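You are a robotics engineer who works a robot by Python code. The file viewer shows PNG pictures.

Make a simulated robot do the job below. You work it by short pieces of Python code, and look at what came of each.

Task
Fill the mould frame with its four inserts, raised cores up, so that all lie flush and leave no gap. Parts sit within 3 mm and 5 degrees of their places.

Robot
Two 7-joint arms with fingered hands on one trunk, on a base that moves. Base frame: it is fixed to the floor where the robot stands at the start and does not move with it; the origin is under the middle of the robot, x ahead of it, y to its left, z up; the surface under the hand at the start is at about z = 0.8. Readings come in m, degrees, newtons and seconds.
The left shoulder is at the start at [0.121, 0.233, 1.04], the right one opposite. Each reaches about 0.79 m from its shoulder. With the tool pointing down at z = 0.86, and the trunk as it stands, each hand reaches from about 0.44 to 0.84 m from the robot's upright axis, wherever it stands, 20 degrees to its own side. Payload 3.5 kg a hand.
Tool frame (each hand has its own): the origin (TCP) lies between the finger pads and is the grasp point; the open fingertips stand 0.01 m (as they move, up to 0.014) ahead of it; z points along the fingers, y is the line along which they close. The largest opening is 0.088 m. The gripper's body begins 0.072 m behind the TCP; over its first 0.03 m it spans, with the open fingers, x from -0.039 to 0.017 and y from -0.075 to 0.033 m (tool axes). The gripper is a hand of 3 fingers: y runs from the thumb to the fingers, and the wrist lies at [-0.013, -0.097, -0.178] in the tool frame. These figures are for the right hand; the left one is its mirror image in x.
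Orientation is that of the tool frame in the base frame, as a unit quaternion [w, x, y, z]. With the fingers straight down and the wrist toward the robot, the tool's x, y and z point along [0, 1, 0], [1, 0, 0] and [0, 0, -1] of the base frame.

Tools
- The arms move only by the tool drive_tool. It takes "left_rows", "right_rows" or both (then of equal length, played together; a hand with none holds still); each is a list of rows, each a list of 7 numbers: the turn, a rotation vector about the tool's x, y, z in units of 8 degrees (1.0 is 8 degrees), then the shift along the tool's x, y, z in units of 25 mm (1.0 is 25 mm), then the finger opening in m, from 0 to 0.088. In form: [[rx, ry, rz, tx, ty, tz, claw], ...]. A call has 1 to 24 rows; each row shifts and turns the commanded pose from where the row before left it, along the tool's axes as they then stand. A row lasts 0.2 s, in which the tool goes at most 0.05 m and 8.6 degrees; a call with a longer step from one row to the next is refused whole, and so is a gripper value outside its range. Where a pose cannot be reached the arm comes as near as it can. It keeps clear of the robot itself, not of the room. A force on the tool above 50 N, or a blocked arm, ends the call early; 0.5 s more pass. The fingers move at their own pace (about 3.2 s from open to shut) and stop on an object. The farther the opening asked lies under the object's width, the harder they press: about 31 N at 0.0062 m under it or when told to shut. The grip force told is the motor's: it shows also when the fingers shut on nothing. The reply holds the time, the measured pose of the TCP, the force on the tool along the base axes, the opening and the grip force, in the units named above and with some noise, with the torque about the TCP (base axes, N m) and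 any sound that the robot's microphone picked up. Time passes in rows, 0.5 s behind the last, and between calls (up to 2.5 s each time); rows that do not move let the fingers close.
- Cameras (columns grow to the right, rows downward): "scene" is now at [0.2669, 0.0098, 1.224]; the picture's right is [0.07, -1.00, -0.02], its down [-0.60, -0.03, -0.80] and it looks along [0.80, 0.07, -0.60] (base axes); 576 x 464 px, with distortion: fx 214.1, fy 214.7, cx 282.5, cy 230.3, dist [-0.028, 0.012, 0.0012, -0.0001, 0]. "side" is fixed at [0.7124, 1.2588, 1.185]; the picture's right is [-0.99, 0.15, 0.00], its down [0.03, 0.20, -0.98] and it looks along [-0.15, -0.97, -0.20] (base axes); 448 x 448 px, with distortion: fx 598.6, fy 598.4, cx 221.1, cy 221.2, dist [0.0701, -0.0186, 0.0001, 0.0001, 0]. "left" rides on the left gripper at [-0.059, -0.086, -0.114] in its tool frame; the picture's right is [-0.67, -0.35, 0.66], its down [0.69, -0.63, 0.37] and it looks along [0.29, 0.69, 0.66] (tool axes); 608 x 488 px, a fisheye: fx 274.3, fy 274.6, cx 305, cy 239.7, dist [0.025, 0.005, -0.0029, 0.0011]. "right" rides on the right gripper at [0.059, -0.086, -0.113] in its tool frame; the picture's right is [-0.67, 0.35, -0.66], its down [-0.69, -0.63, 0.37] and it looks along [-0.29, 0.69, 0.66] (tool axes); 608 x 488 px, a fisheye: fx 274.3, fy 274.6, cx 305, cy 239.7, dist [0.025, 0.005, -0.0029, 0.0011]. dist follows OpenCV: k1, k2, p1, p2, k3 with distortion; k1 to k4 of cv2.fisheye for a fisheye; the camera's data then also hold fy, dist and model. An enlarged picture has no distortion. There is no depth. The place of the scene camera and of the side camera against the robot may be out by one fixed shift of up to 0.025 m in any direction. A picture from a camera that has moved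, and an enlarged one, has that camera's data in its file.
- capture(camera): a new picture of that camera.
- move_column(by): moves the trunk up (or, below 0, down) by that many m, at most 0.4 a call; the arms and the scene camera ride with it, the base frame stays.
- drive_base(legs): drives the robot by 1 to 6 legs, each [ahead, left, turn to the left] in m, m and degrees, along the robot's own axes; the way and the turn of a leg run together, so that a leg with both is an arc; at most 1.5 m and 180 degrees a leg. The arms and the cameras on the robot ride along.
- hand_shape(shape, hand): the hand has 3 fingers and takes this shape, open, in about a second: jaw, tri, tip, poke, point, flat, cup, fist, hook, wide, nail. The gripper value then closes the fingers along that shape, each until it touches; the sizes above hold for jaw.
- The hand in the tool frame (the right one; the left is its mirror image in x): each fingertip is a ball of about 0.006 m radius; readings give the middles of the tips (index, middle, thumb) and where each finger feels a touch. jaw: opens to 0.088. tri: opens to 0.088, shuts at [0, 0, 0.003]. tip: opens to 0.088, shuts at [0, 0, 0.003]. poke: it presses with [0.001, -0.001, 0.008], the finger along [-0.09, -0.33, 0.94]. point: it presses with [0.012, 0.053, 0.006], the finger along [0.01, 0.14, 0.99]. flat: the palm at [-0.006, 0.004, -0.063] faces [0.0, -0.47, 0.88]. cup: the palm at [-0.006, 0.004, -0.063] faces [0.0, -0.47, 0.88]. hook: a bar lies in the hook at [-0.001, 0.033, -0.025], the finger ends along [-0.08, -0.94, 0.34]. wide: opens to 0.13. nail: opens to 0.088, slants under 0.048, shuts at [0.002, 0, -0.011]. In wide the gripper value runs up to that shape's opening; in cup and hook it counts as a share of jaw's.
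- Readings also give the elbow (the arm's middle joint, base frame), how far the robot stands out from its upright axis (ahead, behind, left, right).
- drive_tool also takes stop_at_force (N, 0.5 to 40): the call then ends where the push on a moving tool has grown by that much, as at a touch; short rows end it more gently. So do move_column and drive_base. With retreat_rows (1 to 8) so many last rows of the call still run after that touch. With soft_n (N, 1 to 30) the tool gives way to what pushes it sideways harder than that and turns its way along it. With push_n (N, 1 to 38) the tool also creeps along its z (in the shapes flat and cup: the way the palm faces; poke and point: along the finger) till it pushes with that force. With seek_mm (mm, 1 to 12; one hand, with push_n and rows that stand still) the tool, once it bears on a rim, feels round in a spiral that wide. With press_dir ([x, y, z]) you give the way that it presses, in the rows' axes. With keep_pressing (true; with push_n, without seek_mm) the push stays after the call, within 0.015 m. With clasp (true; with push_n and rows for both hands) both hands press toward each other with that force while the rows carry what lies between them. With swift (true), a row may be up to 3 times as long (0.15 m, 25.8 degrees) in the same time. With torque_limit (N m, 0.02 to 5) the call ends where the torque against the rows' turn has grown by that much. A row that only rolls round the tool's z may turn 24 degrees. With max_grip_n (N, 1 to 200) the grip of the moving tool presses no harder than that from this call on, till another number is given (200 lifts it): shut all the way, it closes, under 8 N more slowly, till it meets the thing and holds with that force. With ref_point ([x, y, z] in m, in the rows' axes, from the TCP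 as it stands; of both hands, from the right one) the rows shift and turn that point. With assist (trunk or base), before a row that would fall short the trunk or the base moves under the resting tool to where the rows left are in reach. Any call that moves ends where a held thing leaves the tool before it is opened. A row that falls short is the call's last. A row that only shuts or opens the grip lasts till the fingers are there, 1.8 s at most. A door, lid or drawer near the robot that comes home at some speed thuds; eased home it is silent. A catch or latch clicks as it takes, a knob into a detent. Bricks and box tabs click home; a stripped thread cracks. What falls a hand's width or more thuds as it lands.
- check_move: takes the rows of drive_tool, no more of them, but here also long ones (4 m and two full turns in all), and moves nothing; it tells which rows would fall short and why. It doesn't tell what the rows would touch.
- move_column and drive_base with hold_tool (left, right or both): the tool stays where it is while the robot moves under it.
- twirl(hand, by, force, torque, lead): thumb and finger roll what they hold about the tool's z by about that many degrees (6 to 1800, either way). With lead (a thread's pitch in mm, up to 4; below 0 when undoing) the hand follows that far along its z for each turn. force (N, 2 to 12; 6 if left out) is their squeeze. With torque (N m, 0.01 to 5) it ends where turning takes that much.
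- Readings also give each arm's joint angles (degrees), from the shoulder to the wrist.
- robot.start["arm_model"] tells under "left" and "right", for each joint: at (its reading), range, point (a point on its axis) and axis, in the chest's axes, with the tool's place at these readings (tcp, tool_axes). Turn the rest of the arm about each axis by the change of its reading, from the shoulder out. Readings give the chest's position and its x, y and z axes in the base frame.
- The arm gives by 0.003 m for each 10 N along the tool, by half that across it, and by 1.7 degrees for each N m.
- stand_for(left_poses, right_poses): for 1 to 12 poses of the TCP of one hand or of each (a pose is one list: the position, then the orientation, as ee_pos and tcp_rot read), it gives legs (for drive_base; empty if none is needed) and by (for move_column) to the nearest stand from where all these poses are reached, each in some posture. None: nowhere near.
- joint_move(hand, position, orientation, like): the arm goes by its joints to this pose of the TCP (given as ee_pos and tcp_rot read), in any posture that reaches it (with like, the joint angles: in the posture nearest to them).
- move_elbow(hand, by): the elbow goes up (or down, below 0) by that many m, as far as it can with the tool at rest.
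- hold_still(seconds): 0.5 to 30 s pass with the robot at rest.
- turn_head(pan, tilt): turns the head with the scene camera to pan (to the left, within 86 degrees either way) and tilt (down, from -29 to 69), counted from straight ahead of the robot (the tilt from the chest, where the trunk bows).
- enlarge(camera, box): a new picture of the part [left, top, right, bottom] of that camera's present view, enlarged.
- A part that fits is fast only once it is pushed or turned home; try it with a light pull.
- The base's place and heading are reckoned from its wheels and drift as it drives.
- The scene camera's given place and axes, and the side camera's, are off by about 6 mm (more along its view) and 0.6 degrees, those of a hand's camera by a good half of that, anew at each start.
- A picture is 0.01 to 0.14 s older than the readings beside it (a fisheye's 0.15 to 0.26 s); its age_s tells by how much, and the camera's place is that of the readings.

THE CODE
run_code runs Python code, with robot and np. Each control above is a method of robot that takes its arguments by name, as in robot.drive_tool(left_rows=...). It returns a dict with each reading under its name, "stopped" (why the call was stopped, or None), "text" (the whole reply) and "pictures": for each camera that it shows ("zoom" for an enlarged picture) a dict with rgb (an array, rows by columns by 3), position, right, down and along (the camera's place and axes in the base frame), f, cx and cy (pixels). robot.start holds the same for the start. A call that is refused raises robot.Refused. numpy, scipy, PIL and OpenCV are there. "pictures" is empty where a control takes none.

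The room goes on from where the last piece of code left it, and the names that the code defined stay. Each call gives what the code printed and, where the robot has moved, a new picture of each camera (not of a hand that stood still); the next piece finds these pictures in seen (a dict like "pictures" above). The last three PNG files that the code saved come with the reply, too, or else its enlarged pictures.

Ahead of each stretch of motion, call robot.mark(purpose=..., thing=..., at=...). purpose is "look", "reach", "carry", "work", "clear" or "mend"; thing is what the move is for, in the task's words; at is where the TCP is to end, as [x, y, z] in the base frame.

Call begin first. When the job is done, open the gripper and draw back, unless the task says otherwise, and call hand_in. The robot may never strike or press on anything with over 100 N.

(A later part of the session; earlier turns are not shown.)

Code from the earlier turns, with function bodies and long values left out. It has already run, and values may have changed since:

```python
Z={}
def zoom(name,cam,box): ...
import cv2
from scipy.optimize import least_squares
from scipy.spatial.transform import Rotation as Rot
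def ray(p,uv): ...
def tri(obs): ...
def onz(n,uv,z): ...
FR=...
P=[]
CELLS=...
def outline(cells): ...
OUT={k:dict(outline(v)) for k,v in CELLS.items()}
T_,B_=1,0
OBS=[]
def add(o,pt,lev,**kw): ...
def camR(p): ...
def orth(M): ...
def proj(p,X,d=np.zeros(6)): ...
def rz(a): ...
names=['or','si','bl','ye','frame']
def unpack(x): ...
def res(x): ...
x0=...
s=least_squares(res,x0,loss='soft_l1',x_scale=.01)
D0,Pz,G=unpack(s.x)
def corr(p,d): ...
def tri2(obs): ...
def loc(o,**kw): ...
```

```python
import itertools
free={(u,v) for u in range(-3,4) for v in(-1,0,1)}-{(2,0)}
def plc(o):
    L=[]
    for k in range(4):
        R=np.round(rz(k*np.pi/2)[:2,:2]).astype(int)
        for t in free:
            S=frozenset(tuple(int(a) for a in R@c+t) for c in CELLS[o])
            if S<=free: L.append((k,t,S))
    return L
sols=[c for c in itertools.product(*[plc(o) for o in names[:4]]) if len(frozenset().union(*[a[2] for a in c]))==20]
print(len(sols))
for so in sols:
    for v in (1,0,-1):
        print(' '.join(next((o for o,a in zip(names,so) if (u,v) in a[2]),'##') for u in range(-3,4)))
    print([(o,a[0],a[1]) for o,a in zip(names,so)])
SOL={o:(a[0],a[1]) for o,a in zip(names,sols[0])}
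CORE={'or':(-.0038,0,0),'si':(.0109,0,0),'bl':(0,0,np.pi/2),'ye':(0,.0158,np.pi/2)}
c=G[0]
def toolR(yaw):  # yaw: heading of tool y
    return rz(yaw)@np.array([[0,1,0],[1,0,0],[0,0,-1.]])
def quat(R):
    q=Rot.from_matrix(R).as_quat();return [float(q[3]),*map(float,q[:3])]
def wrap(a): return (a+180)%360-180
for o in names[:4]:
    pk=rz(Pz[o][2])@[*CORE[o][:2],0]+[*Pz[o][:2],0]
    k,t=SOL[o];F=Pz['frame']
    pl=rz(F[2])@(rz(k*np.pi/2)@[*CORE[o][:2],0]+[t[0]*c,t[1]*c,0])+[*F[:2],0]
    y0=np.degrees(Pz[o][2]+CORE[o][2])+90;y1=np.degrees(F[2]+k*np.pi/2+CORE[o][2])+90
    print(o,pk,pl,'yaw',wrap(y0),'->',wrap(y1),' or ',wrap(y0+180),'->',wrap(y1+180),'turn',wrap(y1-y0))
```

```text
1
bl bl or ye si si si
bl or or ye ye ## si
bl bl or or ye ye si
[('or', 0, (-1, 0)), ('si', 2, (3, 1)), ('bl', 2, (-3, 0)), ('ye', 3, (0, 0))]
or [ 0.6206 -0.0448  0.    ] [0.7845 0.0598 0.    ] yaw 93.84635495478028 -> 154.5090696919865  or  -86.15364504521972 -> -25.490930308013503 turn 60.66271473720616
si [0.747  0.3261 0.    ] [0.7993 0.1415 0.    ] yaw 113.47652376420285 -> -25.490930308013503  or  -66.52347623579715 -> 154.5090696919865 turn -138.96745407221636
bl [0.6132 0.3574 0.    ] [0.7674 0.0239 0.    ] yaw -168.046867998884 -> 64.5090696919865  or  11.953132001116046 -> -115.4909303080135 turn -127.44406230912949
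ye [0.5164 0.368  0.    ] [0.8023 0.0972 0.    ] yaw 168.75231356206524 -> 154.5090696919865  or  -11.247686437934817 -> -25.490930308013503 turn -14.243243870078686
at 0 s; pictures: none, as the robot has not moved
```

```python
PK={};PL={};Y0={};Y1={}
for o in names[:4]:
    k,t=SOL[o];F=Pz['frame']
    PK[o]=rz(Pz[o][2])@[*CORE[o][:2],0]+[*Pz[o][:2],(G[3] if o=='or' else G[4])+.028]
    PL[o]=rz(F[2])@(rz(k*np.pi/2)@[*CORE[o][:2],0]+[t[0]*c,t[1]*c,0])+[*F[:2],G[3]+.012+.028]
    Y0[o]=wrap(np.degrees(Pz[o][2]+CORE[o][2])+90);Y1[o]=wrap(np.degrees(F[2]+k*np.pi/2+CORE[o][2])+90)
def pose7(p,yaw): return [*map(float,p),*quat(toolR(np.radians(yaw)))]
for o in names[:4]:
    for fl in (0,180):
        for h in('left','right'):
            ps=[pose7(PK[o],Y0[o]+fl),pose7(PL[o],Y1[o]+fl),pose7(PK[o]+[0,0,.06],Y0[o]+fl),pose7(PL[o]+[0,0,.06],Y1[o]+fl)]
            r=robot.stand_for(**{h+'_poses':ps})
            print(o,h,round(wrap(Y0[o]+fl)),round(wrap(Y1[o]+fl)),r['text'].replace('\n',' | '))
```

```text
or left 94 155 legs: [[0.45, -0.6, 0.0]] | by: 0.0
or right 94 155 legs: [[0.15, -0.075, 0.0], [0.0, 0.0, 90.0]] | by: 0.0
or left -86 -25 legs: [[0.075, 0.0, 0.0], [0.0, 0.0, -15.0]] | by: 0.0
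or right -86 -25 legs: [[0.075, 0.075, 0.0], [0.0, 0.0, 15.0]] | by: -0.1
si left 113 -25 legs: [[0.075, 0.15, 0.0], [0.0, 0.0, -30.0]] | by: -0.1
si right 113 -25 legs: [[0.075, 0.075, 0.0], [0.0, 0.0, 60.0]] | by: -0.1
si left -67 155 legs: [[0.15, 0.225, 0.0], [0.0, 0.0, -90.0]] | by: 0.0
si right -67 155 legs: [[0.15, 0.0, 0.0], [0.0, 0.0, 90.0]] | by: 0.0
bl left -168 65 legs: [[0.075, 0.0, 0.0], [0.0, 0.0, -15.0]] | by: -0.1
bl right -168 65 legs: [[0.075, 0.225, 0.0], [0.0, 0.0, 30.0]] | by: -0.1
bl left 12 -115 legs: [[0.075, 0.075, 0.0], [0.0, 0.0, -60.0]] | by: 0.0
bl right 12 -115 legs: [[0.075, 0.075, 0.0], [0.0, 0.0, 60.0]] | by: 0.0
ye left 169 155 legs: [[0.15, 0.15, 0.0], [0.0, 0.0, -90.0]] | by: 0.0
ye right 169 155 legs: [[0.675, 0.75, 0.0]] | by: 0.0
ye left -11 -25 legs: [[0.075, 0.0, 0.0], [0.0, 0.0, -15.0]] | by: 0.0
ye right -11 -25 legs: [[0.075, 0.15, 0.0], [0.0, 0.0, 15.0]] | by: -0.1
at 0 s; pictures: scene, side
```

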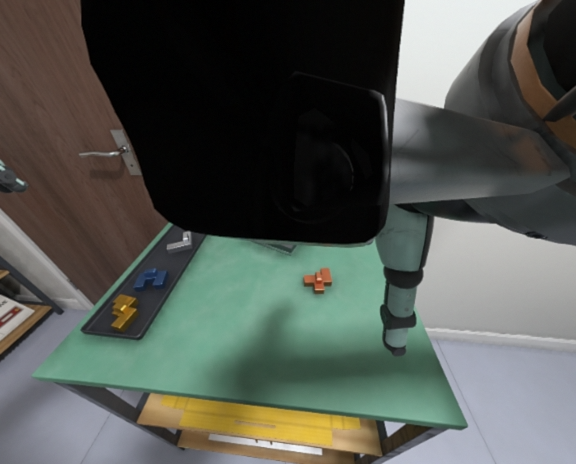

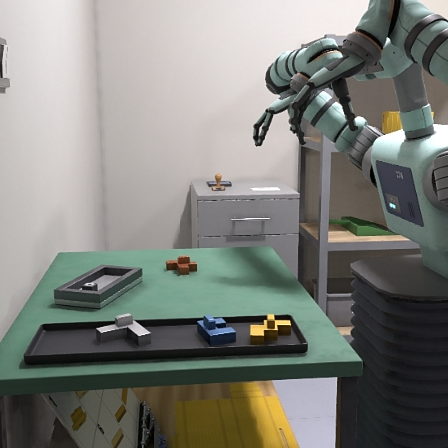

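```python
def ray_full(p,uv):
    K=np.array([[p['f'],0,p['cx']],[0,p.get('fy',p['f']),p['cy']],[0,0,1]])
    u=np.array(uv,float).reshape(1,1,2)
    if p.get('model')=='fisheye': n=cv2.fisheye.undistortPoints(u,K,np.array(p['dist']))[0,0]
    elif 'dist' in p: n=cv2.undistortPoints(u,K,np.array(p['dist']))[0,0]
    else: n=(u[0,0]-[p['cx'],p['cy']])/p['f']
    d=p['along']+p['right']*n[0]+p['down']*n[1]
    return np.array(p['position']),d/np.linalg.norm(d)
def onz2(p,uv,z):
    o,d=ray_full(p,uv);return o+d*(z-o[2])/d[2]
def proj_full(p,X):
    Y=(np.atleast_2d(X)-p['position'])@orth(camR(p))
    K=np.array([[p['f'],0,p['cx']],[0,p.get('fy',p['f']),p['cy']],[0,0,1]])
    if p.get('model')=='fisheye':
        r=np.hypot(Y[:,0],Y[:,1]);th=np.arctan2(r,Y[:,2]);k=p['dist']
        td=th*(1+k[0]*th**2+k[1]*th**4+k[2]*th**6+k[3]*th**8)
        return np.c_[K[0,0]*td*Y[:,0]/r+K[0,2],K[1,1]*td*Y[:,1]/r+K[1,2]]
    return cv2.projectPoints(Y,np.zeros(3),np.zeros(3),K,np.array(p.get('dist',np.zeros(5))))[0][:,0]
S0=robot.start['pictures']
sc=corr(S0['scene'],D0['c']);sd=corr(S0['side'],D0['s']);rc=corr(S0['right'],D0['r']);lc=corr(S0['left'],D0['l'])
for uv in [(33,376),(467,425)]: print('table',onz2(sc,uv,.802))
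for uv in [(362,362),(272,247),(58,252)]: print('table',onz2(sd,uv,.802))
for uv in [(82,330),(140,337)]: print('tray',onz2(sc,uv,.815))
for uv in [(207,73),(183,46)]: print('tray',onz2(rc,uv,.815))
for uv in [(351,263),(352,300),(356,400)]:
    o,d=ray_full(sd,uv)
    for y in (0.1,0,-.1): print('base col',o+d*(y-o[1])/d[1])
for z in (0.1,.2,.3):
  print(z,[onz2(rc,uv,z) for uv in [(47,346),(85,370),(125,410)]],[onz2(lc,uv,z) for uv in [(543,368),(575,330)]])
AM=robot.start['arm_model']
def fk(h,q,full=False):
    m=AM[h];R=np.eye(3);t=np.zeros(3);pts=[];axs=[]
    for i in range(7):
        a=np.array(m['axis'][i]);a=a/np.linalg.norm(a);p=np.array(m['point'][i])
        pts.append(R@p+t);axs.append(R@a)
        th=np.radians(q[i]-m['at'][i]);K=np.array([[0,-a[2],a[1]],[a[2],0,-a[0]],[-a[1],a[0],0]])
        Ri=np.eye(3)+np.sin(th)*K+(1-np.cos(th))*K@K
        t=t+R@(p-Ri@p);R=R@Ri
    P=R@np.array(m['tcp'])+t;Rt=R@np.array(m['tool_axes']).T
    return (P,Rt,np.array(pts),np.array(axs)) if full else (P,Rt)
st=robot.start
Rc=np.array(st['chest axes']).T;pc=np.array(st['chest position'])
for h in('left','right'):
    P,Rt,pts,axs=fk(h,st[h+'_joint angles'],True);print(Rc@P+pc,Rc@Rt,pts@Rc.T+pc,(pts-P)@Rt,axs@Rt,sep='\n')
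```

```text
table [0.4008 0.4582 0.802 ]
table [ 0.3758 -0.2428  0.802 ]
table [0.4058 0.4731 0.802 ]
table [ 0.3743 -0.2319  0.802 ]
table [ 0.9189 -0.2678  0.802 ]
tray [0.4754 0.4271 0.815 ]
tray [0.4682 0.3022 0.815 ]
tray [0.8864 0.2901 0.815 ]
tray [0.899  0.4022 0.815 ]
base col [0.2852 0.1    0.8444]
base col [0.2471 0.     0.816 ]
base col [ 0.2089 -0.1     0.7875]
base col [0.2801 0.1    0.7642]
base col [0.2415 0.     0.7287]
base col [ 0.2029 -0.1     0.6933]
base col [0.2634 0.1    0.538 ]
base col [ 0.2234 -0.      0.4829]
base col [ 0.1833 -0.1     0.4277]
0.1 [array([0.2172, 0.1702, 0.1   ]), array([0.2454, 0.0158, 0.1   ]), array([ 0.2165, -0.1785,  0.1   ])] [array([0.2081, 0.1723, 0.1   ]), array([ 0.2296, -0.0029,  0.1   ])]
0.2 [array([0.2265, 0.1555, 0.2   ]), array([0.2521, 0.0151, 0.2   ]), array([ 0.2259, -0.1615,  0.2   ])] [array([0.2183, 0.1777, 0.2   ]), array([0.2379, 0.0177, 0.2   ])]
0.3 [array([0.2358, 0.1408, 0.3   ]), array([0.2588, 0.0144, 0.3   ]), array([ 0.2352, -0.1445,  0.3   ])] [array([0.2285, 0.183 , 0.3   ]), array([0.2462, 0.0384, 0.3   ])]
[0.4095 0.2915 1.1363]
[[-0.0007  1.      0.0038]
 [ 1.      0.0006  0.0005]
 [ 0.0005  0.0038 -1.    ]]
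[[0.0951 0.1726 1.0235]
 [0.1203 0.2329 1.0398]
 [0.1396 0.3178 1.0641]
 [0.1996 0.506  1.1431]
 [0.2444 0.4538 1.21  ]
 [0.3119 0.304  1.3138]
 [0.3452 0.304  1.27  ]]
[[-0.1187 -0.3149  0.1115]
 [-0.0584 -0.2896  0.0953]
 [ 0.0265 -0.2702  0.0712]
 [ 0.2147 -0.2098 -0.0075]
 [ 0.1625 -0.1647 -0.0742]
 [ 0.0127 -0.0969 -0.1778]
 [ 0.0127 -0.0638 -0.1339]]
[[-0.9554 -0.0868  0.2821]
 [-0.289   0.0787 -0.9541]
 [-0.9397 -0.2138  0.267 ]
 [-0.0241  0.82    0.5719]
 [ 0.7708 -0.3491  0.5329]
 [ 0.1221 -0.9857  0.1164]
 [ 0.     -0.6018 -0.7987]]
[ 0.3977 -0.0519  1.0893]
[[-0.0004  1.0001  0.0026]
 [ 1.      0.0003  0.001 ]
 [ 0.001   0.0026 -1.0001]]
[[ 0.0951 -0.1734  1.0236]
 [ 0.1168 -0.2304  1.0524]
 [ 0.1761 -0.2737  1.1049]
 [ 0.3221 -0.3499  1.2397]
 [ 0.3287 -0.257   1.2624]
 [ 0.3003 -0.0648  1.2669]
 [ 0.3336 -0.0647  1.2231]]
[[-0.1215 -0.3027  0.0648]
 [-0.1784 -0.281   0.036 ]
 [-0.2218 -0.2216 -0.0164]
 [-0.2979 -0.0753 -0.1509]
 [-0.2049 -0.0685 -0.1735]
 [-0.0127 -0.0969 -0.1778]
 [-0.0127 -0.0637 -0.1339]]
[[-0.9551  0.0856 -0.2837]
 [-0.1866  0.5703  0.8   ]
 [-0.4801  0.6575 -0.5807]
 [-0.1194 -0.7049 -0.6993]
 [ 0.9891 -0.1456 -0.0222]
 [ 0.4842 -0.2724  0.8315]
 [ 0.      0.6018  0.7987]]
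at 0 s; pictures: none, as the robot has not moved
```

```python
def Rq(q): return Rot.from_quat([q[1],q[2],q[3],q[0]]).as_matrix()
def row_between(p0,R0,p1,R1,g):
    return [*map(float,np.degrees(Rot.from_matrix(R0.T@R1).as_rotvec())/8),*map(float,R0.T@(np.array(p1)-p0)/.025),float(g)]
FL={'si':0,'ye':180,'bl':180,'or':180}
def seq(order,FL):
    L=[]
    for o in order:
        a,b=wrap(Y0[o]+FL[o]),wrap(Y1[o]+FL[o]);up=np.array([0,0,.06])
        L+=[(PK[o]+up,a),(PK[o],a),(PK[o]+up,a),(PL[o]+up,b),(PL[o],b),(PL[o]+up,b)]
    return L
b0=np.array([0.0024,-0.0046,0])
for stand in [(.08,0,-15),(.085,0,-20),(.085,.0,-25),(.085,.03,-30),(.085,-.04,-20)]:
    p=np.array(st['left_ee_pos']);R=Rq(st['left_tcp_rot']);rows=[];ds=[]
    for P,y in seq(['si','ye','bl','or'],FL):
        P2=rz(-np.radians(stand[2]))@(P-b0-[stand[0],stand[1],0])+b0;R2=toolR(np.radians(y-stand[2]))
        rows.append(row_between(p,R,P2,R2,.03));p,R=P2,R2
        ds.append(np.linalg.norm(P2+R2@[.0127,-.0969,-.1778]-[.1203,.2329,1.0398]))
    print(stand,np.array(ds)[1::3])
    try: print(robot.check_move(left_rows=rows)['text'])
    except robot.Refused as e: print('ref',e)
```

```text
(0.08, 0, -15) [0.5184 0.4599 0.2654 0.465  0.3026 0.57   0.3965 0.4525]
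left hand would fall short: row 7, 8, 9 (row 7: joint 2 at its end (1 is at the shoulder); short by 0.033 m and 1.0 degrees; another posture of the arm reaches the last pose; with assist the robot looks for a place from which the rows are in reach)
left fingertips at the last pose, as now bent (base frame): [[0.71, 0.225, 0.902], [0.714, 0.239, 0.901], [0.614, 0.248, 0.903]]
(0.085, 0, -20) [0.4983 0.4386 0.2656 0.4422 0.2934 0.5463 0.3707 0.4285]
left hand would fall short: row 1, 2, 3, 7, 8, 9, 10 (row 1: joint 3, 7 at its end (1 is at the shoulder); short by 0.043 m and 17.0 degrees; another posture of the arm reaches the last pose; with assist the robot looks for a place from which the rows are in reach)
left fingertips at the last pose, as now bent (base frame): [[0.683, 0.285, 0.902], [0.685, 0.298, 0.901], [0.585, 0.299, 0.903]]
(0.085, 0.0, -25) [0.4855 0.4245 0.2728 0.4263 0.2922 0.5291 0.3507 0.4111]
left hand would fall short: row 1, 2, 3, 4, 7, 8, 9, 10, 13, 15, 16 (row 1: joint 3, 7 at its end (1 is at the shoulder); short by 0.099 m and 38.0 degrees; another posture of the arm reaches the last pose; with assist the robot looks for a place from which the rows are in reach)
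left fingertips at the last pose, as now bent (base frame): [[0.655, 0.343, 0.902], [0.656, 0.357, 0.901], [0.556, 0.349, 0.903]]
(0.085, 0.03, -30) [0.4704 0.4101 0.2565 0.4131 0.2746 0.5169 0.3417 0.3991]
every row is in reach
left fingertips at the last pose, as now bent (base frame): [[0.637, 0.372, 0.902], [0.637, 0.387, 0.901], [0.538, 0.37, 0.903]]
(0.085, -0.04, -20) [0.5042 0.4419 0.2997 0.4415 0.3184 0.5424 0.3592 0.4243]
left hand would fall short: row 7, 8, 9, 10 (row 7: joint 2 at its end (1 is at the shoulder); short by 0.097 m and 4.0 degrees; another posture of the arm reaches the last pose; with assist the robot looks for a place from which the rows are in reach)
left fingertips at the last pose, as now bent (base frame): [[0.669, 0.322, 0.902], [0.671, 0.336, 0.901], [0.571, 0.337, 0.903]]
at 0 s; pictures: scene, side
```

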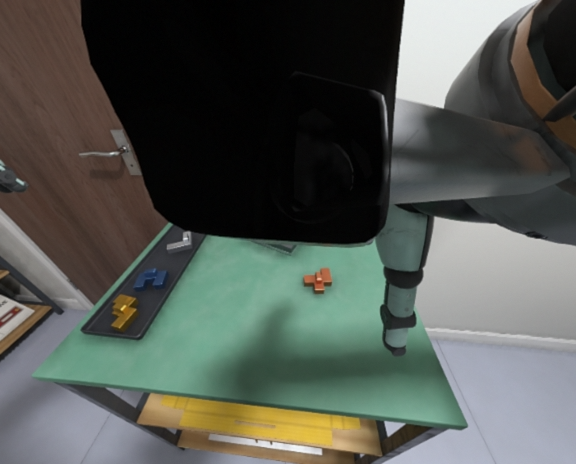

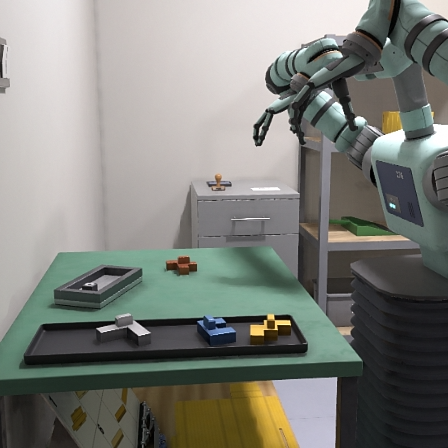

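```python
def ik_sw(h,P,R,sw,q0):
    # P,R in chest axes; sw: elbow swivel, 0 = out sideways, + up
    S=np.array(AM[h]['point'][1]);W=P+R@[.0127*(1 if h=='left' else -1),-.0969,-.1778]
    n=(W-S)/np.linalg.norm(W-S);up=Rc.T@[0,0,1.];a=np.cross(up,n)*(1 if h=='left' else -1);a/=np.linalg.norm(a);b=up-n*(up@n);b/=np.linalg.norm(b)
    def f(q):
        p,r,pts,_=fk(h,q,True);e=pts[3]-S
        return np.r_[(p-P)*5,Rot.from_matrix(R.T@r).as_rotvec(),np.radians(wrap(np.degrees(np.arctan2(e@b,e@a))-sw))*.3]
    s=least_squares(f,q0,method='lm',x_scale=30,max_nfev=120)
    return s.x,np.abs(s.fun).max()
def tochest(P,y,stand):
    P2=rz(-np.radians(stand[2]))@(P-b0-[stand[0],stand[1],0])+b0;R2=toolR(np.radians(y-stand[2]))
    return Rc.T@(P2-pc),Rc.T@R2
rng=np.array(AM['left']['range'])
stand=(.085,0,-18)
np.set_printoptions(precision=4)
for o,fl in [('si',0),('ye',180),('bl',180),('bl',0),('or',180)]:
    for nm,P,y in(('pick',PK[o],Y0[o]+fl),('place',PL[o],Y1[o]+fl)):
        print(o,nm,round(wrap(y)))
        q=np.array([70,40,-30,80,100,-90,60-wrap(y)*(-1)*.7])
        for sw in(50,25,0,-25):
            q,e=ik_sw('left',*tochest(P,y,stand),sw,q);qq=wrap(q)
            print('   ',sw,qq.round(0),round(e,3),'margin',np.minimum(qq-rng[:,0],rng[:,1]-qq).min().round(0),'elbow z',(Rc@fk('left',q,True)[2][3]+pc)[2].round(2))
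```

```text
si pick 113
    50 [ -60.  151.   42.   59.  146. -108.  171.] 0.0 margin -4.0 elbow z 1.12
    25 [ -79.  145.   80.   59.  133. -128. -176.] 0.0 margin -13.0 elbow z 1.08
    0 [-102.  147.  123.   59.  126. -154. -160.] 0.0 margin -36.0 elbow z 1.03
    -25 [-111.  153.  144.   58.  133.  180. -141.] 0.048 margin -45.0 elbow z 0.99
si place -25
    50 [ 135.   74. -146.   92.  109.  -20.   33.] 0.0 margin 1.0 elbow z 1.18
    25 [ 108.   84. -104.   93.   96.  -42.   42.] 0.0 margin 43.0 elbow z 1.11
    0 [ 71.  81. -53.  93.  91. -63.  44.] 0.0 margin 51.0 elbow z 1.03
    -25 [ 54.  66. -20.  92.  86. -85.  43.] 0.0 margin 52.0 elbow z 0.95
ye pick -11
    50 [ 60. 150. -93. 139.  83.  -4.  26.] 0.0 margin -3.0 elbow z 1.22
    25 [  95.  154. -110.  138.   91.  -32.   22.] 0.0 margin -7.0 elbow z 1.13
    0 [ 123.  164. -119.  138.   94.  -60.   24.] 0.0 margin -17.0 elbow z 1.02
    -25 [ 147.  176. -121.  137.   98.  -89.   26.] 0.0 margin -29.0 elbow z 0.92
ye place -25
    50 [ 133.   69. -141.   91.  103.  -23.   45.] 0.0 margin 6.0 elbow z 1.18
    25 [ 109.   78. -103.   92.   93.  -44.   50.] 0.0 margin 44.0 elbow z 1.11
    0 [ 78.  76. -59.  92.  88. -65.  50.] 0.0 margin 52.0 elbow z 1.03
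    -25 [ 61.  62. -26.  91.  83. -86.  49.] 0.0 margin 53.0 elbow z 0.95
bl pick 12
    50 [  38.  136.  -60.  131. -139.   29.  -92.] 0.0 margin 11.0 elbow z 1.22
    25 [  96.  132. -104.  131. -138.   52. -124.] 0.0 margin 13.0 elbow z 1.13
    0 [ 141.  143. -133.  130. -147.   75. -148.] 0.0 margin 4.0 elbow z 1.02
    -25 [ 165.  160. -139.  129. -162.   98. -172.] 0.0 margin -13.0 elbow z 0.92
bl place -115
    50 [ 116.   52. -128.   51. -161.  -86.  -78.] 0.0 margin 3.0 elbow z 1.11
    25 [105.  56. -99.  52. 176. -90. -65.] 0.0 margin -12.0 elbow z 1.07
    0 [  93.   55.  -70.   52.  157. -100.  -53.] 0.0 margin 7.0 elbow z 1.03
    -25 [  83.   49.  -42.   51.  142. -114.  -42.] 0.0 margin 22.0 elbow z 0.99
bl pick -168
    50 [ -44.  133.   21.   76. -175. -113. -127.] 0.0 margin -11.0 elbow z 1.15
    25 [ -90.  123.   87.   74.  173. -131. -105.] 0.0 margin -24.0 elbow z 1.1
    0 [-140.  132.  157.   76. -175. -170.  -64.] 0.0 margin -74.0 elbow z 1.03
    -25 [-146.  135.  167.   78. -169. -180.  -53.] 0.102 margin -80.0 elbow z 1.01
bl place 65
    50 [ 126.   41. -126.   73.  129.  -99.  162.] 0.0 margin 10.0 elbow z 1.15
    25 [ 112.   47.  -99.   74.  121. -121.  173.] 0.0 margin -1.0 elbow z 1.09
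    0 [  97.   45.  -72.   74.  118. -146. -175.] 0.0 margin -3.0 elbow z 1.03
    -25 [  86.   40.  -52.   73.  131.  180. -152.] 0.029 margin -16.0 elbow z 0.98
or pick -86
    50 [ 137.   61. -137.  110.  163.  -17.  -52.] 0.0 margin 1.0 elbow z 1.2
    25 [ 113.   71. -104.  111.  119.  -35.   -8.] 0.0 margin 33.0 elbow z 1.12
    0 [ 82.  69. -64. 111. 109. -59.   6.] 0.0 margin 33.0 elbow z 1.02
    -25 [ 62.  56. -34. 110. 106. -85.  13.] 0.0 margin 34.0 elbow z 0.93
or place -25
    50 [ 134.   66. -140.   95.   92.  -25.   61.] 0.0 margin 7.0 elbow z 1.18
    25 [ 110.   75. -103.   96.   88.  -47.   61.] 0.0 margin 44.0 elbow z 1.11
    0 [ 81.  73. -61.  96.  85. -68.  59.] 0.0 margin 48.0 elbow z 1.03
    -25 [ 63.  60. -30.  95.  81. -89.  57.] 0.0 margin 49.0 elbow z 0.94
at 0 s; pictures: none, as the robot has not moved
```

```python
import time
poses=[];seeds=[]
seed0={('si',0):[-40,140,20,59,146,-108,165],('si',1):[108,84,-104,93,96,-42,42],('ye',0):[95,140,-110,138,91,-32,22],('bl',0):[96,132,-104,131,80,-52,50],('bl',1):[93,55,-70,52,157,-100,-53]}
def ev(stand):
    out=[]
    for (o,k),q0 in seed0.items():
        P=(PK,PL)[k][o]+[0,0,.03];y=(Y0,Y1)[k][o]+FL[o];Pc,Rr=tochest(P,y,stand)
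        d=np.linalg.norm(Pc+Rr@[.0127,-.0969,-.1778]-AM['left']['point'][1])
        if d>.585: return None
        best=(-99,0)
        for sw in ((-15,5) if (o,k)==('bl',1) else (25,) if k else (30,50,70)):
            q,e=ik_sw('left',Pc,Rr,sw,q0);qq=wrap(q)
            m=np.minimum(qq-rng[:,0],rng[:,1]-qq).min()
            if e<.005 and m>best[0]: best=(round(m),sw)
        out.append((*best,round(float(d),3)))
    return out
t=time.time();RES=[]
for hd in(0,-8,-16,-24,-32):
    for dy in(-.12,-.08,-.04,0,.04,.08,.12):
        if time.time()-t>100: break
        r=ev((.085,dy,hd))
        if r: print(hd,dy,r)
```

```text
-8 -0.12 [(-26, 30, 0.554), (43, 25, 0.491), (7, 30, 0.358), (23, 30, 0.378), (6, -15, 0.583)]
-8 -0.08 [(-16, 30, 0.546), (44, 25, 0.484), (6, 30, 0.324), (24, 30, 0.352), (8, -15, 0.584)]
-16 -0.12 [(1, 50, 0.533), (40, 25, 0.468), (-1, 70, 0.364), (11, 30, 0.374), (7, -15, 0.555)]
-16 -0.08 [(-1, 50, 0.522), (40, 25, 0.459), (-4, 70, 0.328), (11, 30, 0.345), (9, -15, 0.554)]
-16 -0.04 [(-4, 50, 0.514), (40, 25, 0.453), (-5, 50, 0.294), (13, 30, 0.319), (11, -15, 0.556)]
-16 0 [(-6, 30, 0.509), (41, 25, 0.451), (-5, 30, 0.261), (13, 30, 0.296), (13, -15, 0.561)]
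-16 0.04 [(-5, 30, 0.508), (43, 25, 0.453), (-3, 30, 0.23), (9, 30, 0.276), (15, -15, 0.568)]
-16 0.08 [(-10, 30, 0.509), (44, 25, 0.458), (-7, 50, 0.203), (8, 50, 0.262), (16, -15, 0.579)]
-24 -0.12 [(14, 50, 0.517), (19, 25, 0.451), (-5, 70, 0.379), (2, 50, 0.379), (6, -15, 0.532)]
-24 -0.08 [(12, 50, 0.504), (25, 25, 0.44), (-8, 70, 0.342), (1, 50, 0.347), (9, -15, 0.529)]
-24 -0.04 [(6, 50, 0.494), (30, 25, 0.431), (-11, 70, 0.305), (0, 50, 0.318), (11, -15, 0.529)]
-24 0 [(0, 50, 0.487), (34, 25, 0.427), (-13, 70, 0.27), (2, 30, 0.291), (14, -15, 0.532)]
-24 0.04 [(-1, 30, 0.483), (37, 25, 0.426), (-15, 50, 0.235), (6, 30, 0.267), (16, -15, 0.538)]
-24 0.08 [(0, 30, 0.482), (39, 25, 0.429), (-14, 50, 0.204), (3, 50, 0.248), (18, -15, 0.547)]
-24 0.12 [(0, 30, 0.485), (41, 25, 0.435), (-13, 50, 0.175), (1, 50, 0.233), (19, -15, 0.558)]
-32 -0.12 [(20, 50, 0.51), (-20, 25, 0.443), (-9, 70, 0.401), (-2, 70, 0.392), (4, -15, 0.516)]
-32 -0.08 [(13, 50, 0.494), (29, 25, 0.428), (-12, 70, 0.362), (-4, 70, 0.358), (7, -15, 0.51)]
-32 -0.04 [(7, 70, 0.481), (31, 25, 0.416), (-15, 70, 0.324), (-7, 70, 0.326), (10, -15, 0.507)]
-32 0 [(4, 70, 0.471), (-99, 0, 0.409), (-17, 70, 0.287), (-8, 50, 0.296), (13, -15, 0.508)]
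-32 0.04 [(3, 30, 0.464), (11, 25, 0.405), (-19, 70, 0.251), (-7, 50, 0.268), (15, -15, 0.512)]
-32 0.08 [(6, 30, 0.461), (26, 25, 0.405), (-21, 70, 0.216), (-4, 30, 0.244), (18, -15, 0.519)]
-32 0.12 [(4, 30, 0.461), (33, 25, 0.408), (-22, 70, 0.182), (-2, 50, 0.224), (20, -15, 0.529)]
at 0 s; pictures: none, as the robot has not moved
```

```python
def rotv(a,th):
    th=np.asarray(th)[...,None,None];K=np.array([[0,-a[2],a[1]],[a[2],0,-a[0]],[-a[1],a[0],0]])
    return np.eye(3)+np.sin(th)*K+(1-np.cos(th))*(K@K)
def ang(a,u,v):
    u=u-(u@a)[...,None]*a;v=v-(v@a)[...,None]*a
    return np.arctan2(np.cross(u,v)@a,(u*v).sum(-1))
def dec3(a1,a2,a3,M,sg):
    v=M@a3;c=a1@a2;al=(c*(a2@a3)-v@a1)/(c*c-1);be=(c*(v@a1)-a2@a3)/(c*c-1);cr=np.cross(a1,a2)
    with np.errstate(invalid='ignore'): ga=sg*np.sqrt((1-al**2-be**2-2*al*be*c)/(cr@cr))
    z=al[...,None]*a1+be[...,None]*a2+ga[...,None]*cr
    t2=ang(a2,np.broadcast_to(a3,z.shape),z);t1=ang(a1,z,v)
    M3=np.swapaxes(rotv(a1,t1)@rotv(a2,t2),-1,-2)@M
    t3=ang(a3,np.broadcast_to(a2,z.shape),M3@a2)
    return np.stack([t1,t2,t3],-1)
SW=np.arange(-30,76,5.)
def ik_all(h,P,R):
    m=AM[h];A=np.array(m['axis']);A/=np.linalg.norm(A,axis=1)[:,None];pt=np.array(m['point']);S,E0,W0=pt[1],pt[3],pt[5]
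    R0=orth(np.array(m['tool_axes']).T);W=P+R@R0.T@(W0-m['tcp']);d=np.linalg.norm(W-S)
    q4=np.arange(15,160,.5);Ws=E0+rotv(A[3],np.radians(q4-m['at'][3]))@(W0-E0);ds=np.linalg.norm(Ws-S,axis=1)
    if d>ds[0] or d<ds[-1]: return None
    j4=np.interp(-d,-ds,q4);R4=rotv(A[3],np.radians(j4-m['at'][3]));W1=E0+R4@(W0-E0)
    n0=(W1-S)/np.linalg.norm(W1-S);e0=E0-S;e0=e0-n0*(e0@n0);e0/=np.linalg.norm(e0);B0=np.c_[n0,e0,np.cross(n0,e0)]
    n=(W-S)/d;up=Rc.T@[0,0,1.];a=np.cross(up,n)*(1 if h=='left' else -1);a/=np.linalg.norm(a);b=up-n*(up@n);b/=np.linalg.norm(b)
    e=np.cos(np.radians(SW))[:,None]*a+np.sin(np.radians(SW))[:,None]*b
    Rs=np.stack([np.broadcast_to(n,e.shape),e,np.cross(n,e)],-1)@B0.T
    Mw=np.swapaxes(Rs@R4,-1,-2)@R@R0.T
    out=np.zeros((2,2,len(SW),7))
    for i,s1 in enumerate((1,-1)):
        out[i,:,:,:3]=np.degrees(dec3(A[0],A[1],A[2],Rs,s1))+m['at'][:3]
        out[:,i,:,4:]=np.degrees(dec3(A[4],A[5],A[6],Mw,s1))+m['at'][4:]
    out[...,3]=j4
    return wrap(out)
def marg(Q):
    M=np.minimum(Q-rng[:,0],rng[:,1]-Q);M[...,3]=np.minimum((Q[...,3]-25),(144-Q[...,3])*2)
    return np.nan_to_num(M.min(-1),nan=-99)
for h in('left','right'):
    Q=ik_all(h,*fk(h,st[h+'_joint angles']));d=np.nan_to_num(np.abs(Q-st[h+'_joint angles']).max(-1),nan=999);i=np.unravel_index(d.argmin(),d.shape);print(h,i,SW[i[2]],Q[i])
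def pathm(h,o,fl,stand,n=5):
    y0=Y0[o]+fl;dy=wrap(Y1[o]-Y0[o]);best=None
    for s in np.linspace(0,1,n):
        Q=ik_all(h,*tochest(PK[o]*(1-s)+PL[o]*s+[0,0,.02],y0+dy*s,stand))
        if Q is None: return np.full((2,2),-99.)
        M=marg(Q)
        if best is None: best=M
        else:
            ok=np.nan_to_num(np.abs(Q[:,:,:,None]-Qp[:,:,None]).max(-1),nan=999)<75
            best=np.minimum(M,np.where(ok,best[:,:,None,:],-99).max(-1))
        Qp=Q
    return best.max(-1)
t=time.time();TAB={}
for hd in range(-30,46,15):
    for dy in(-.15,-.075,0,.075,.15,.225):
        stand=(.085,dy,hd);line=[]
        for o in names[:4]:
            c_=[]
            for h in('left','right'):
                for fl in(0,180):
                    m=pathm(h,o,fl,stand);TAB[stand,o,h,fl]=m
                    if m.max()>0: c_.append('%s%d/%d:%d'%(h[0],wrap(Y0[o]+fl),m.argmax(),m.max()))
            line.append(o+' '+','.join(c_))
        print(hd,dy,' | '.join(line))
print(time.time()-t)
```

```text
left (np.int64(0), np.int64(0), np.int64(2)) -20.0 [  96.4924   98.2216  -22.0554  120.4976  150.4026 -131.4049  100.471 ]
right (np.int64(0), np.int64(1), np.int64(11)) 25.0 [ 143.8073   60.6633  -72.9741  123.8994 -118.3337  115.1065 -122.6059]
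-30 -0.15 or l93/1:19,l-86/0:37 | si l113/2:24 | bl l-168/3:20,l11/1:18 | ye l-11/0:23
-30 -0.075 or l93/1:21,l-86/0:36 | si l113/2:16 | bl l-168/3:10,l11/0:15 | ye l-11/0:24
-30 0 or l93/1:12,l-86/0:41 | si l113/3:12,l-66/1:9 | bl l-168/3:0,l11/0:21 | ye l-11/0:15
-30 0.075 or l-86/0:55 | si l113/1:22 | bl l-168/1:1,l11/0:4 | ye 
-30 0.15 or l-86/0:67 | si l113/1:26 | bl l-168/1:11 | ye 
-30 0.225 or l-86/0:60 | si l113/1:28 | bl  | ye 
-15 -0.15 or l-86/0:42 | si l113/0:16 | bl l-168/1:23,l11/0:14 | ye l-11/0:35
-15 -0.075 or l-86/0:50 | si l113/0:6 | bl l-168/1:26,l11/0:19 | ye l-11/0:35
-15 0 or l-86/0:57 | si l113/1:11 | bl l-168/1:30,l11/0:19 | ye l-11/0:10
-15 0.075 or l-86/0:61 | si l113/1:22 | bl l-168/1:24,l11/0:5 | ye 
-15 0.15 or l-86/0:51,r-86/0:1 | si l113/1:29 | bl  | ye 
-15 0.225 or l-86/0:35,r-86/1:19 | si l113/1:30 | bl  | ye 
0 -0.15 or l-86/0:44 | si  | bl l-168/1:8 | ye l-11/0:42
0 -0.075 or l-86/0:50 | si l113/0:13 | bl l-168/1:26 | ye l-11/0:39
0 0 or l-86/0:46,r-86/1:0 | si l113/0:5 | bl  | ye l-11/0:16
0 0.075 or l-86/0:36,r-86/1:29 | si l113/1:6 | bl  | ye l-11/0:0
0 0.15 or l-86/0:19,r-86/1:34 | si  | bl  | ye r-11/0:19
0 0.225 or r-86/1:30 | si  | bl  | ye r-11/1:32
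15 -0.15 or l-86/0:21 | si  | bl  | ye l-11/0:4
15 -0.075 or l-86/0:18,r-86/1:20 | si  | bl  | ye l-11/0:5
15 0 or l-86/0:6,r-86/1:35 | si  | bl  | ye 
15 0.075 or r-86/1:32 | si  | bl  | ye r-11/1:23
15 0.15 or r-86/1:28 | si  | bl r11/1:19 | ye r-11/1:33
15 0.225 or r-86/1:22 | si r113/0:6 | bl r-168/1:12,r11/1:29 | ye r-11/1:29
30 -0.15 or r-86/1:29 | si  | bl  | ye 
30 -0.075 or r-86/1:34 | si  | bl  | ye 
30 0 or r-86/1:29 | si  | bl r11/1:21 | ye r-11/1:29
30 0.075 or r-86/1:26 | si  | bl r11/1:28 | ye r-11/1:29
30 0.15 or r93/1:8,r-86/3:17 | si r113/0:27 | bl r-168/1:23,r11/1:29 | ye r-11/1:25
30 0.225 or r93/1:6,r-86/3:26 | si r113/0:33 | bl r-168/1:46,r11/1:25 | ye r-11/1:21
45 -0.15 or r-86/1:30 | si  | bl  | ye 
45 -0.075 or r93/0:6,r-86/1:27 | si  | bl r11/1:27 | ye r-11/1:30
45 0 or r93/1:22,r-86/1:20 | si r113/0:14 | bl r11/1:29 | ye r-11/1:26
45 0.075 or r93/1:28,r-86/3:19 | si r113/0:32 | bl r-168/1:29,r11/1:28 | ye r168/1:14,r-11/1:22
45 0.15 or r93/1:28,r-86/3:16 | si r113/0:36,r-66/1:14 | bl r-168/1:49,r11/1:22 | ye r168/1:17,r-11/1:9
45 0.225 or r93/1:17,r-86/3:6 | si r113/0:31,r-66/1:19 | bl r-168/1:46,r11/3:13 | ye r168/1:14
1.2417726516723633
at 0 s; pictures: none, as the robot has not moved
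```

```python
for dx in(.075,.085):
  for hd in(-12,-16,-20,-24,-28):
    print(dx,hd,[ (dy,[int(pathm('left',o,FL[o],(dx,dy,hd))[0,0]) for o in('si','ye','bl','or')]) for dy in(-.18,-.15,-.12,-.09)])
def chk(stand,order):
    p=np.array(st['left_ee_pos']);R=Rq(st['left_tcp_rot']);rows=[];ds=[]
    for P,y in seq(order,FL):
        P2=rz(-np.radians(stand[2]))@(P-b0-[stand[0],stand[1],0])+b0;R2=toolR(np.radians(y-stand[2]))
        rows.append(row_between(p,R,P2,R2,.03));p,R=P2,R2
        ds.append(np.linalg.norm(P2+R2@[.0127,-.0969,-.1778]-[.1203,.2329,1.0398]))
    print(stand,order,np.array(ds)[1::3].round(3));print('    ',robot.check_move(left_rows=rows)['text'].split('\n')[0])
for stand in[(.08,-.15,-18),(.08,-.12,-20),(.08,-.15,-24),(.08,-.12,-16)]:
    for order in(['si','ye','bl','or'],['ye','si','bl','or']): chk(stand,order)
```

```text
0.075 -12 [(-0.18, [14, 40, 1, 39]), (-0.15, [19, 40, 6, 43]), (-0.12, [13, 40, 8, 46]), (-0.09, [10, 40, 8, 49])]
0.075 -16 [(-0.18, [20, 35, 12, 38]), (-0.15, [18, 35, 14, 42]), (-0.12, [12, 35, 16, 45]), (-0.09, [7, 35, 18, 48])]
0.075 -20 [(-0.18, [23, 31, 10, 37]), (-0.15, [16, 31, 12, 40]), (-0.12, [10, 31, 14, 44]), (-0.09, [7, 31, 17, 47])]
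0.075 -24 [(-0.18, [24, 28, 8, 36]), (-0.15, [14, 28, 11, 39]), (-0.12, [9, 28, 13, 43]), (-0.09, [6, 28, 16, 46])]
0.075 -28 [(-0.18, [20, 25, 7, 34]), (-0.15, [12, 25, 9, 38]), (-0.12, [5, 25, 12, 41]), (-0.09, [-1, 26, 14, 43])]
0.085 -12 [(-0.18, [21, 39, 12, 40]), (-0.15, [17, 38, 15, 43]), (-0.12, [11, 38, 16, 46]), (-0.09, [8, 39, 17, 49])]
0.085 -16 [(-0.18, [21, 34, 11, 38]), (-0.15, [15, 34, 13, 42]), (-0.12, [11, 34, 15, 45]), (-0.09, [6, 34, 18, 48])]
0.085 -20 [(-0.18, [21, 31, 10, 37]), (-0.15, [15, 30, 12, 41]), (-0.12, [9, 30, 14, 44]), (-0.09, [6, 31, 17, 48])]
0.085 -24 [(-0.18, [16, 27, 8, 36]), (-0.15, [10, 27, 11, 39]), (-0.12, [5, 27, 13, 43]), (-0.09, [2, 27, 15, 44])]
0.085 -28 [(-0.18, [19, 25, 6, 34]), (-0.15, [12, 25, 9, 38]), (-0.12, [5, 25, 12, 39]), (-0.09, [-3, 25, 14, 38])]
(0.08, -0.15, -18) ['si', 'ye', 'bl', 'or'] [0.544 0.477 0.397 0.467 0.402 0.557 0.361 0.442]
     left hand would fall short: row 7, 8, 9, 10 (row 7: joint 2, 5 at its end (1 is at the shoulder); short by 0.057 m and 5.0 degrees; another posture of the arm reaches the last pose; with assist the robot looks for a place from which the rows are in reach)
(0.08, -0.15, -18) ['ye', 'si', 'bl', 'or'] [0.397 0.467 0.544 0.477 0.402 0.557 0.361 0.442]
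     every row is in reach
(0.08, -0.12, -20) ['si', 'ye', 'bl', 'or'] [0.53  0.464 0.373 0.456 0.379 0.549 0.354 0.432]
     every row is in reach
(0.08, -0.12, -20) ['ye', 'si', 'bl', 'or'] [0.373 0.456 0.53  0.464 0.379 0.549 0.354 0.432]
     every row is in reach
(0.08, -0.15, -24) ['si', 'ye', 'bl', 'or'] [0.534 0.467 0.41  0.455 0.407 0.542 0.344 0.428]
     left hand would fall short: row 7, 8, 9, 10, 16, 17, 18, 19 (row 7: joint 2, 5 at its end (1 is at the shoulder); short by 0.125 m and 6.0 degrees; another posture of the arm reaches the last pose; with assist the robot looks for a place from which the rows are in reach)
(0.08, -0.15, -24) ['ye', 'si', 'bl', 'or'] [0.41  0.455 0.534 0.467 0.407 0.542 0.344 0.428]
     every row is in reach
(0.08, -0.12, -16) ['si', 'ye', 'bl', 'or'] [0.538 0.473 0.367 0.466 0.378 0.561 0.367 0.444]
     left hand would fall short: row 7, 8, 9, 10 (row 7: joint 2 at its end (1 is at the shoulder); short by 0.054 m and 2.0 degrees; another posture of the arm reaches the last pose; with assist the robot looks for a place from which the rows are in reach)
(0.08, -0.12, -16) ['ye', 'si', 'bl', 'or'] [0.367 0.466 0.538 0.473 0.378 0.561 0.367 0.444]
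     every row is in reach
at 0 s; pictures: scene, side
```

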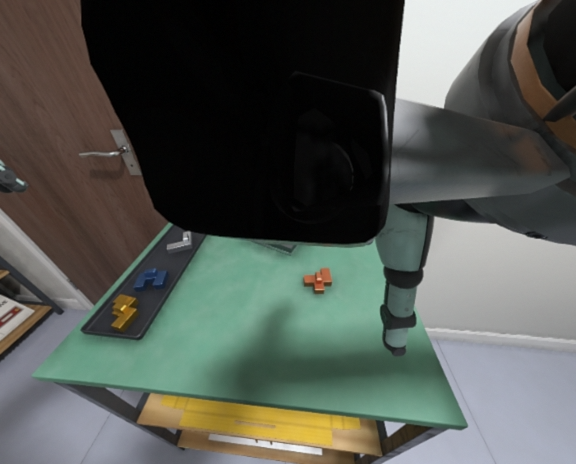

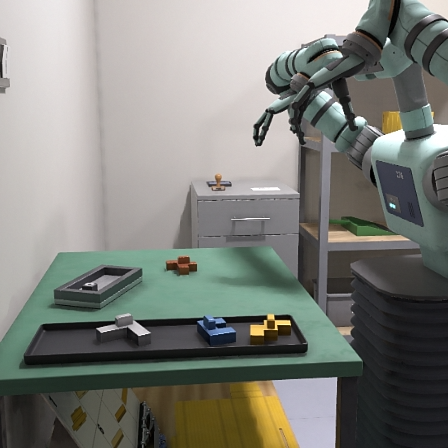

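```python
th=np.radians(-18);V=np.array([[np.sin(th),-(1-np.cos(th))],[1-np.cos(th),np.sin(th)]])/th
leg=np.linalg.solve(V,[.08,-.135]);print(leg)
at=rz(th)@(np.array(st['left_ee_pos'])-b0)+b0+[.08,-.135,0]
robot.mark(purpose='reach',thing='the inserts and the mould frame',at=[float(a) for a in at])
r=robot.drive_base(legs=[[float(leg[0]),float(leg[1]),-18]]);print(r['text'])
if not r['stopped']:
    robot.mark(purpose='look',thing='mould frame',at=list(map(float,r['left_ee_pos'])))
    r=robot.turn_head(pan=48,tilt=22);print(r['text'])
last=r
```

```text
[ 0.1005 -0.1213]
clock: 2.0
left_ee_pos: [0.5613, 0.015, 1.1333]
left_tcp_rot: [-0.001, 0.81, 0.586, -0.002]
left_force: [-0.1, 0.2, 0.5]
left_torque: [0.02, 0.03, 0.04]
left_opening: 0.0877
left_finger_force: 0.0
left_shape: jaw
left_fingertips: [[-0.0053, 0.0498, 0.0018], [0.0087, 0.0493, 0.0032], [0.0001, -0.0502, 0.0005]]
left_joint angles: [101.8, 99.7, -28.4, 120.4, 149.5, -128.5, 98.2]
left_elbow: [0.4263, 0.2833, 1.143]
right_ee_pos: [0.443, -0.3075, 1.0864]
right_tcp_rot: [0.0, 0.809, 0.587, -0.002]
right_force: [-0.2, -0.1, 0.0]
right_torque: [-0.02, 0.0, 0.0]
right_opening: 0.0877
right_finger_force: 0.0
right_shape: jaw
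right_fingertips: [[0.0052, 0.0489, 0.0018], [-0.009, 0.0503, 0.0034], [0.0009, -0.0507, 0.0007]]
right_joint angles: [141.1, 60.0, -69.9, 123.9, -121.1, 118.3, -124.0]
right_elbow: [0.2739, -0.5619, 1.2398]
trunk travel left (down, up): [-0.121, 0.334]
robot x, y, heading: [0.0779, -0.134, -18.2]
stands out: [0.478, 0.264, 0.573, 0.409]
chest position: [0.1352, -0.1524, 1.0339]
chest axes: [[0.9087, -0.2989, -0.2914], [0.3122, 0.95, -0.0009], [0.2771, -0.0902, 0.9566]]
head pan, tilt: [4.1, 20.1]
clock: 4.5
left_ee_pos: [0.5616, 0.0152, 1.1331]
left_tcp_rot: [-0.001, 0.81, 0.587, -0.002]
left_force: [-0.9, 0.7, 0.1]
left_torque: [0.0, 0.02, 0.04]
left_opening: 0.0877
left_finger_force: 0.1
left_shape: jaw
left_fingertips: [[-0.0053, 0.0498, 0.0018], [0.0087, 0.0493, 0.0032], [0.0001, -0.0502, 0.0005]]
left_joint angles: [101.7, 99.7, -28.4, 120.4, 149.4, -128.5, 98.2]
left_elbow: [0.4263, 0.2833, 1.143]
right_ee_pos: [0.4434, -0.3073, 1.0862]
right_tcp_rot: [0.0, 0.809, 0.587, -0.002]
right_force: [-0.4, 0.9, -0.4]
right_torque: [-0.03, -0.02, 0.04]
right_opening: 0.0877
right_finger_force: 0.1
right_shape: jaw
right_fingertips: [[0.0052, 0.0489, 0.0018], [-0.009, 0.0503, 0.0034], [0.0009, -0.0507, 0.0007]]
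right_joint angles: [141.1, 60.0, -69.9, 123.9, -121.1, 118.3, -124.1]
right_elbow: [0.2739, -0.5619, 1.2398]
trunk travel left (down, up): [-0.121, 0.334]
robot x, y, heading: [0.0779, -0.1338, -18.2]
stands out: [0.478, 0.264, 0.574, 0.409]
chest position: [0.1352, -0.1521, 1.0339]
chest axes: [[0.9087, -0.2988, -0.2915], [0.3121, 0.9501, -0.0009], [0.2772, -0.0901, 0.9566]]
head pan, tilt: [48.0, 21.9]
at 5 s; pictures: scene, right, left, side
```

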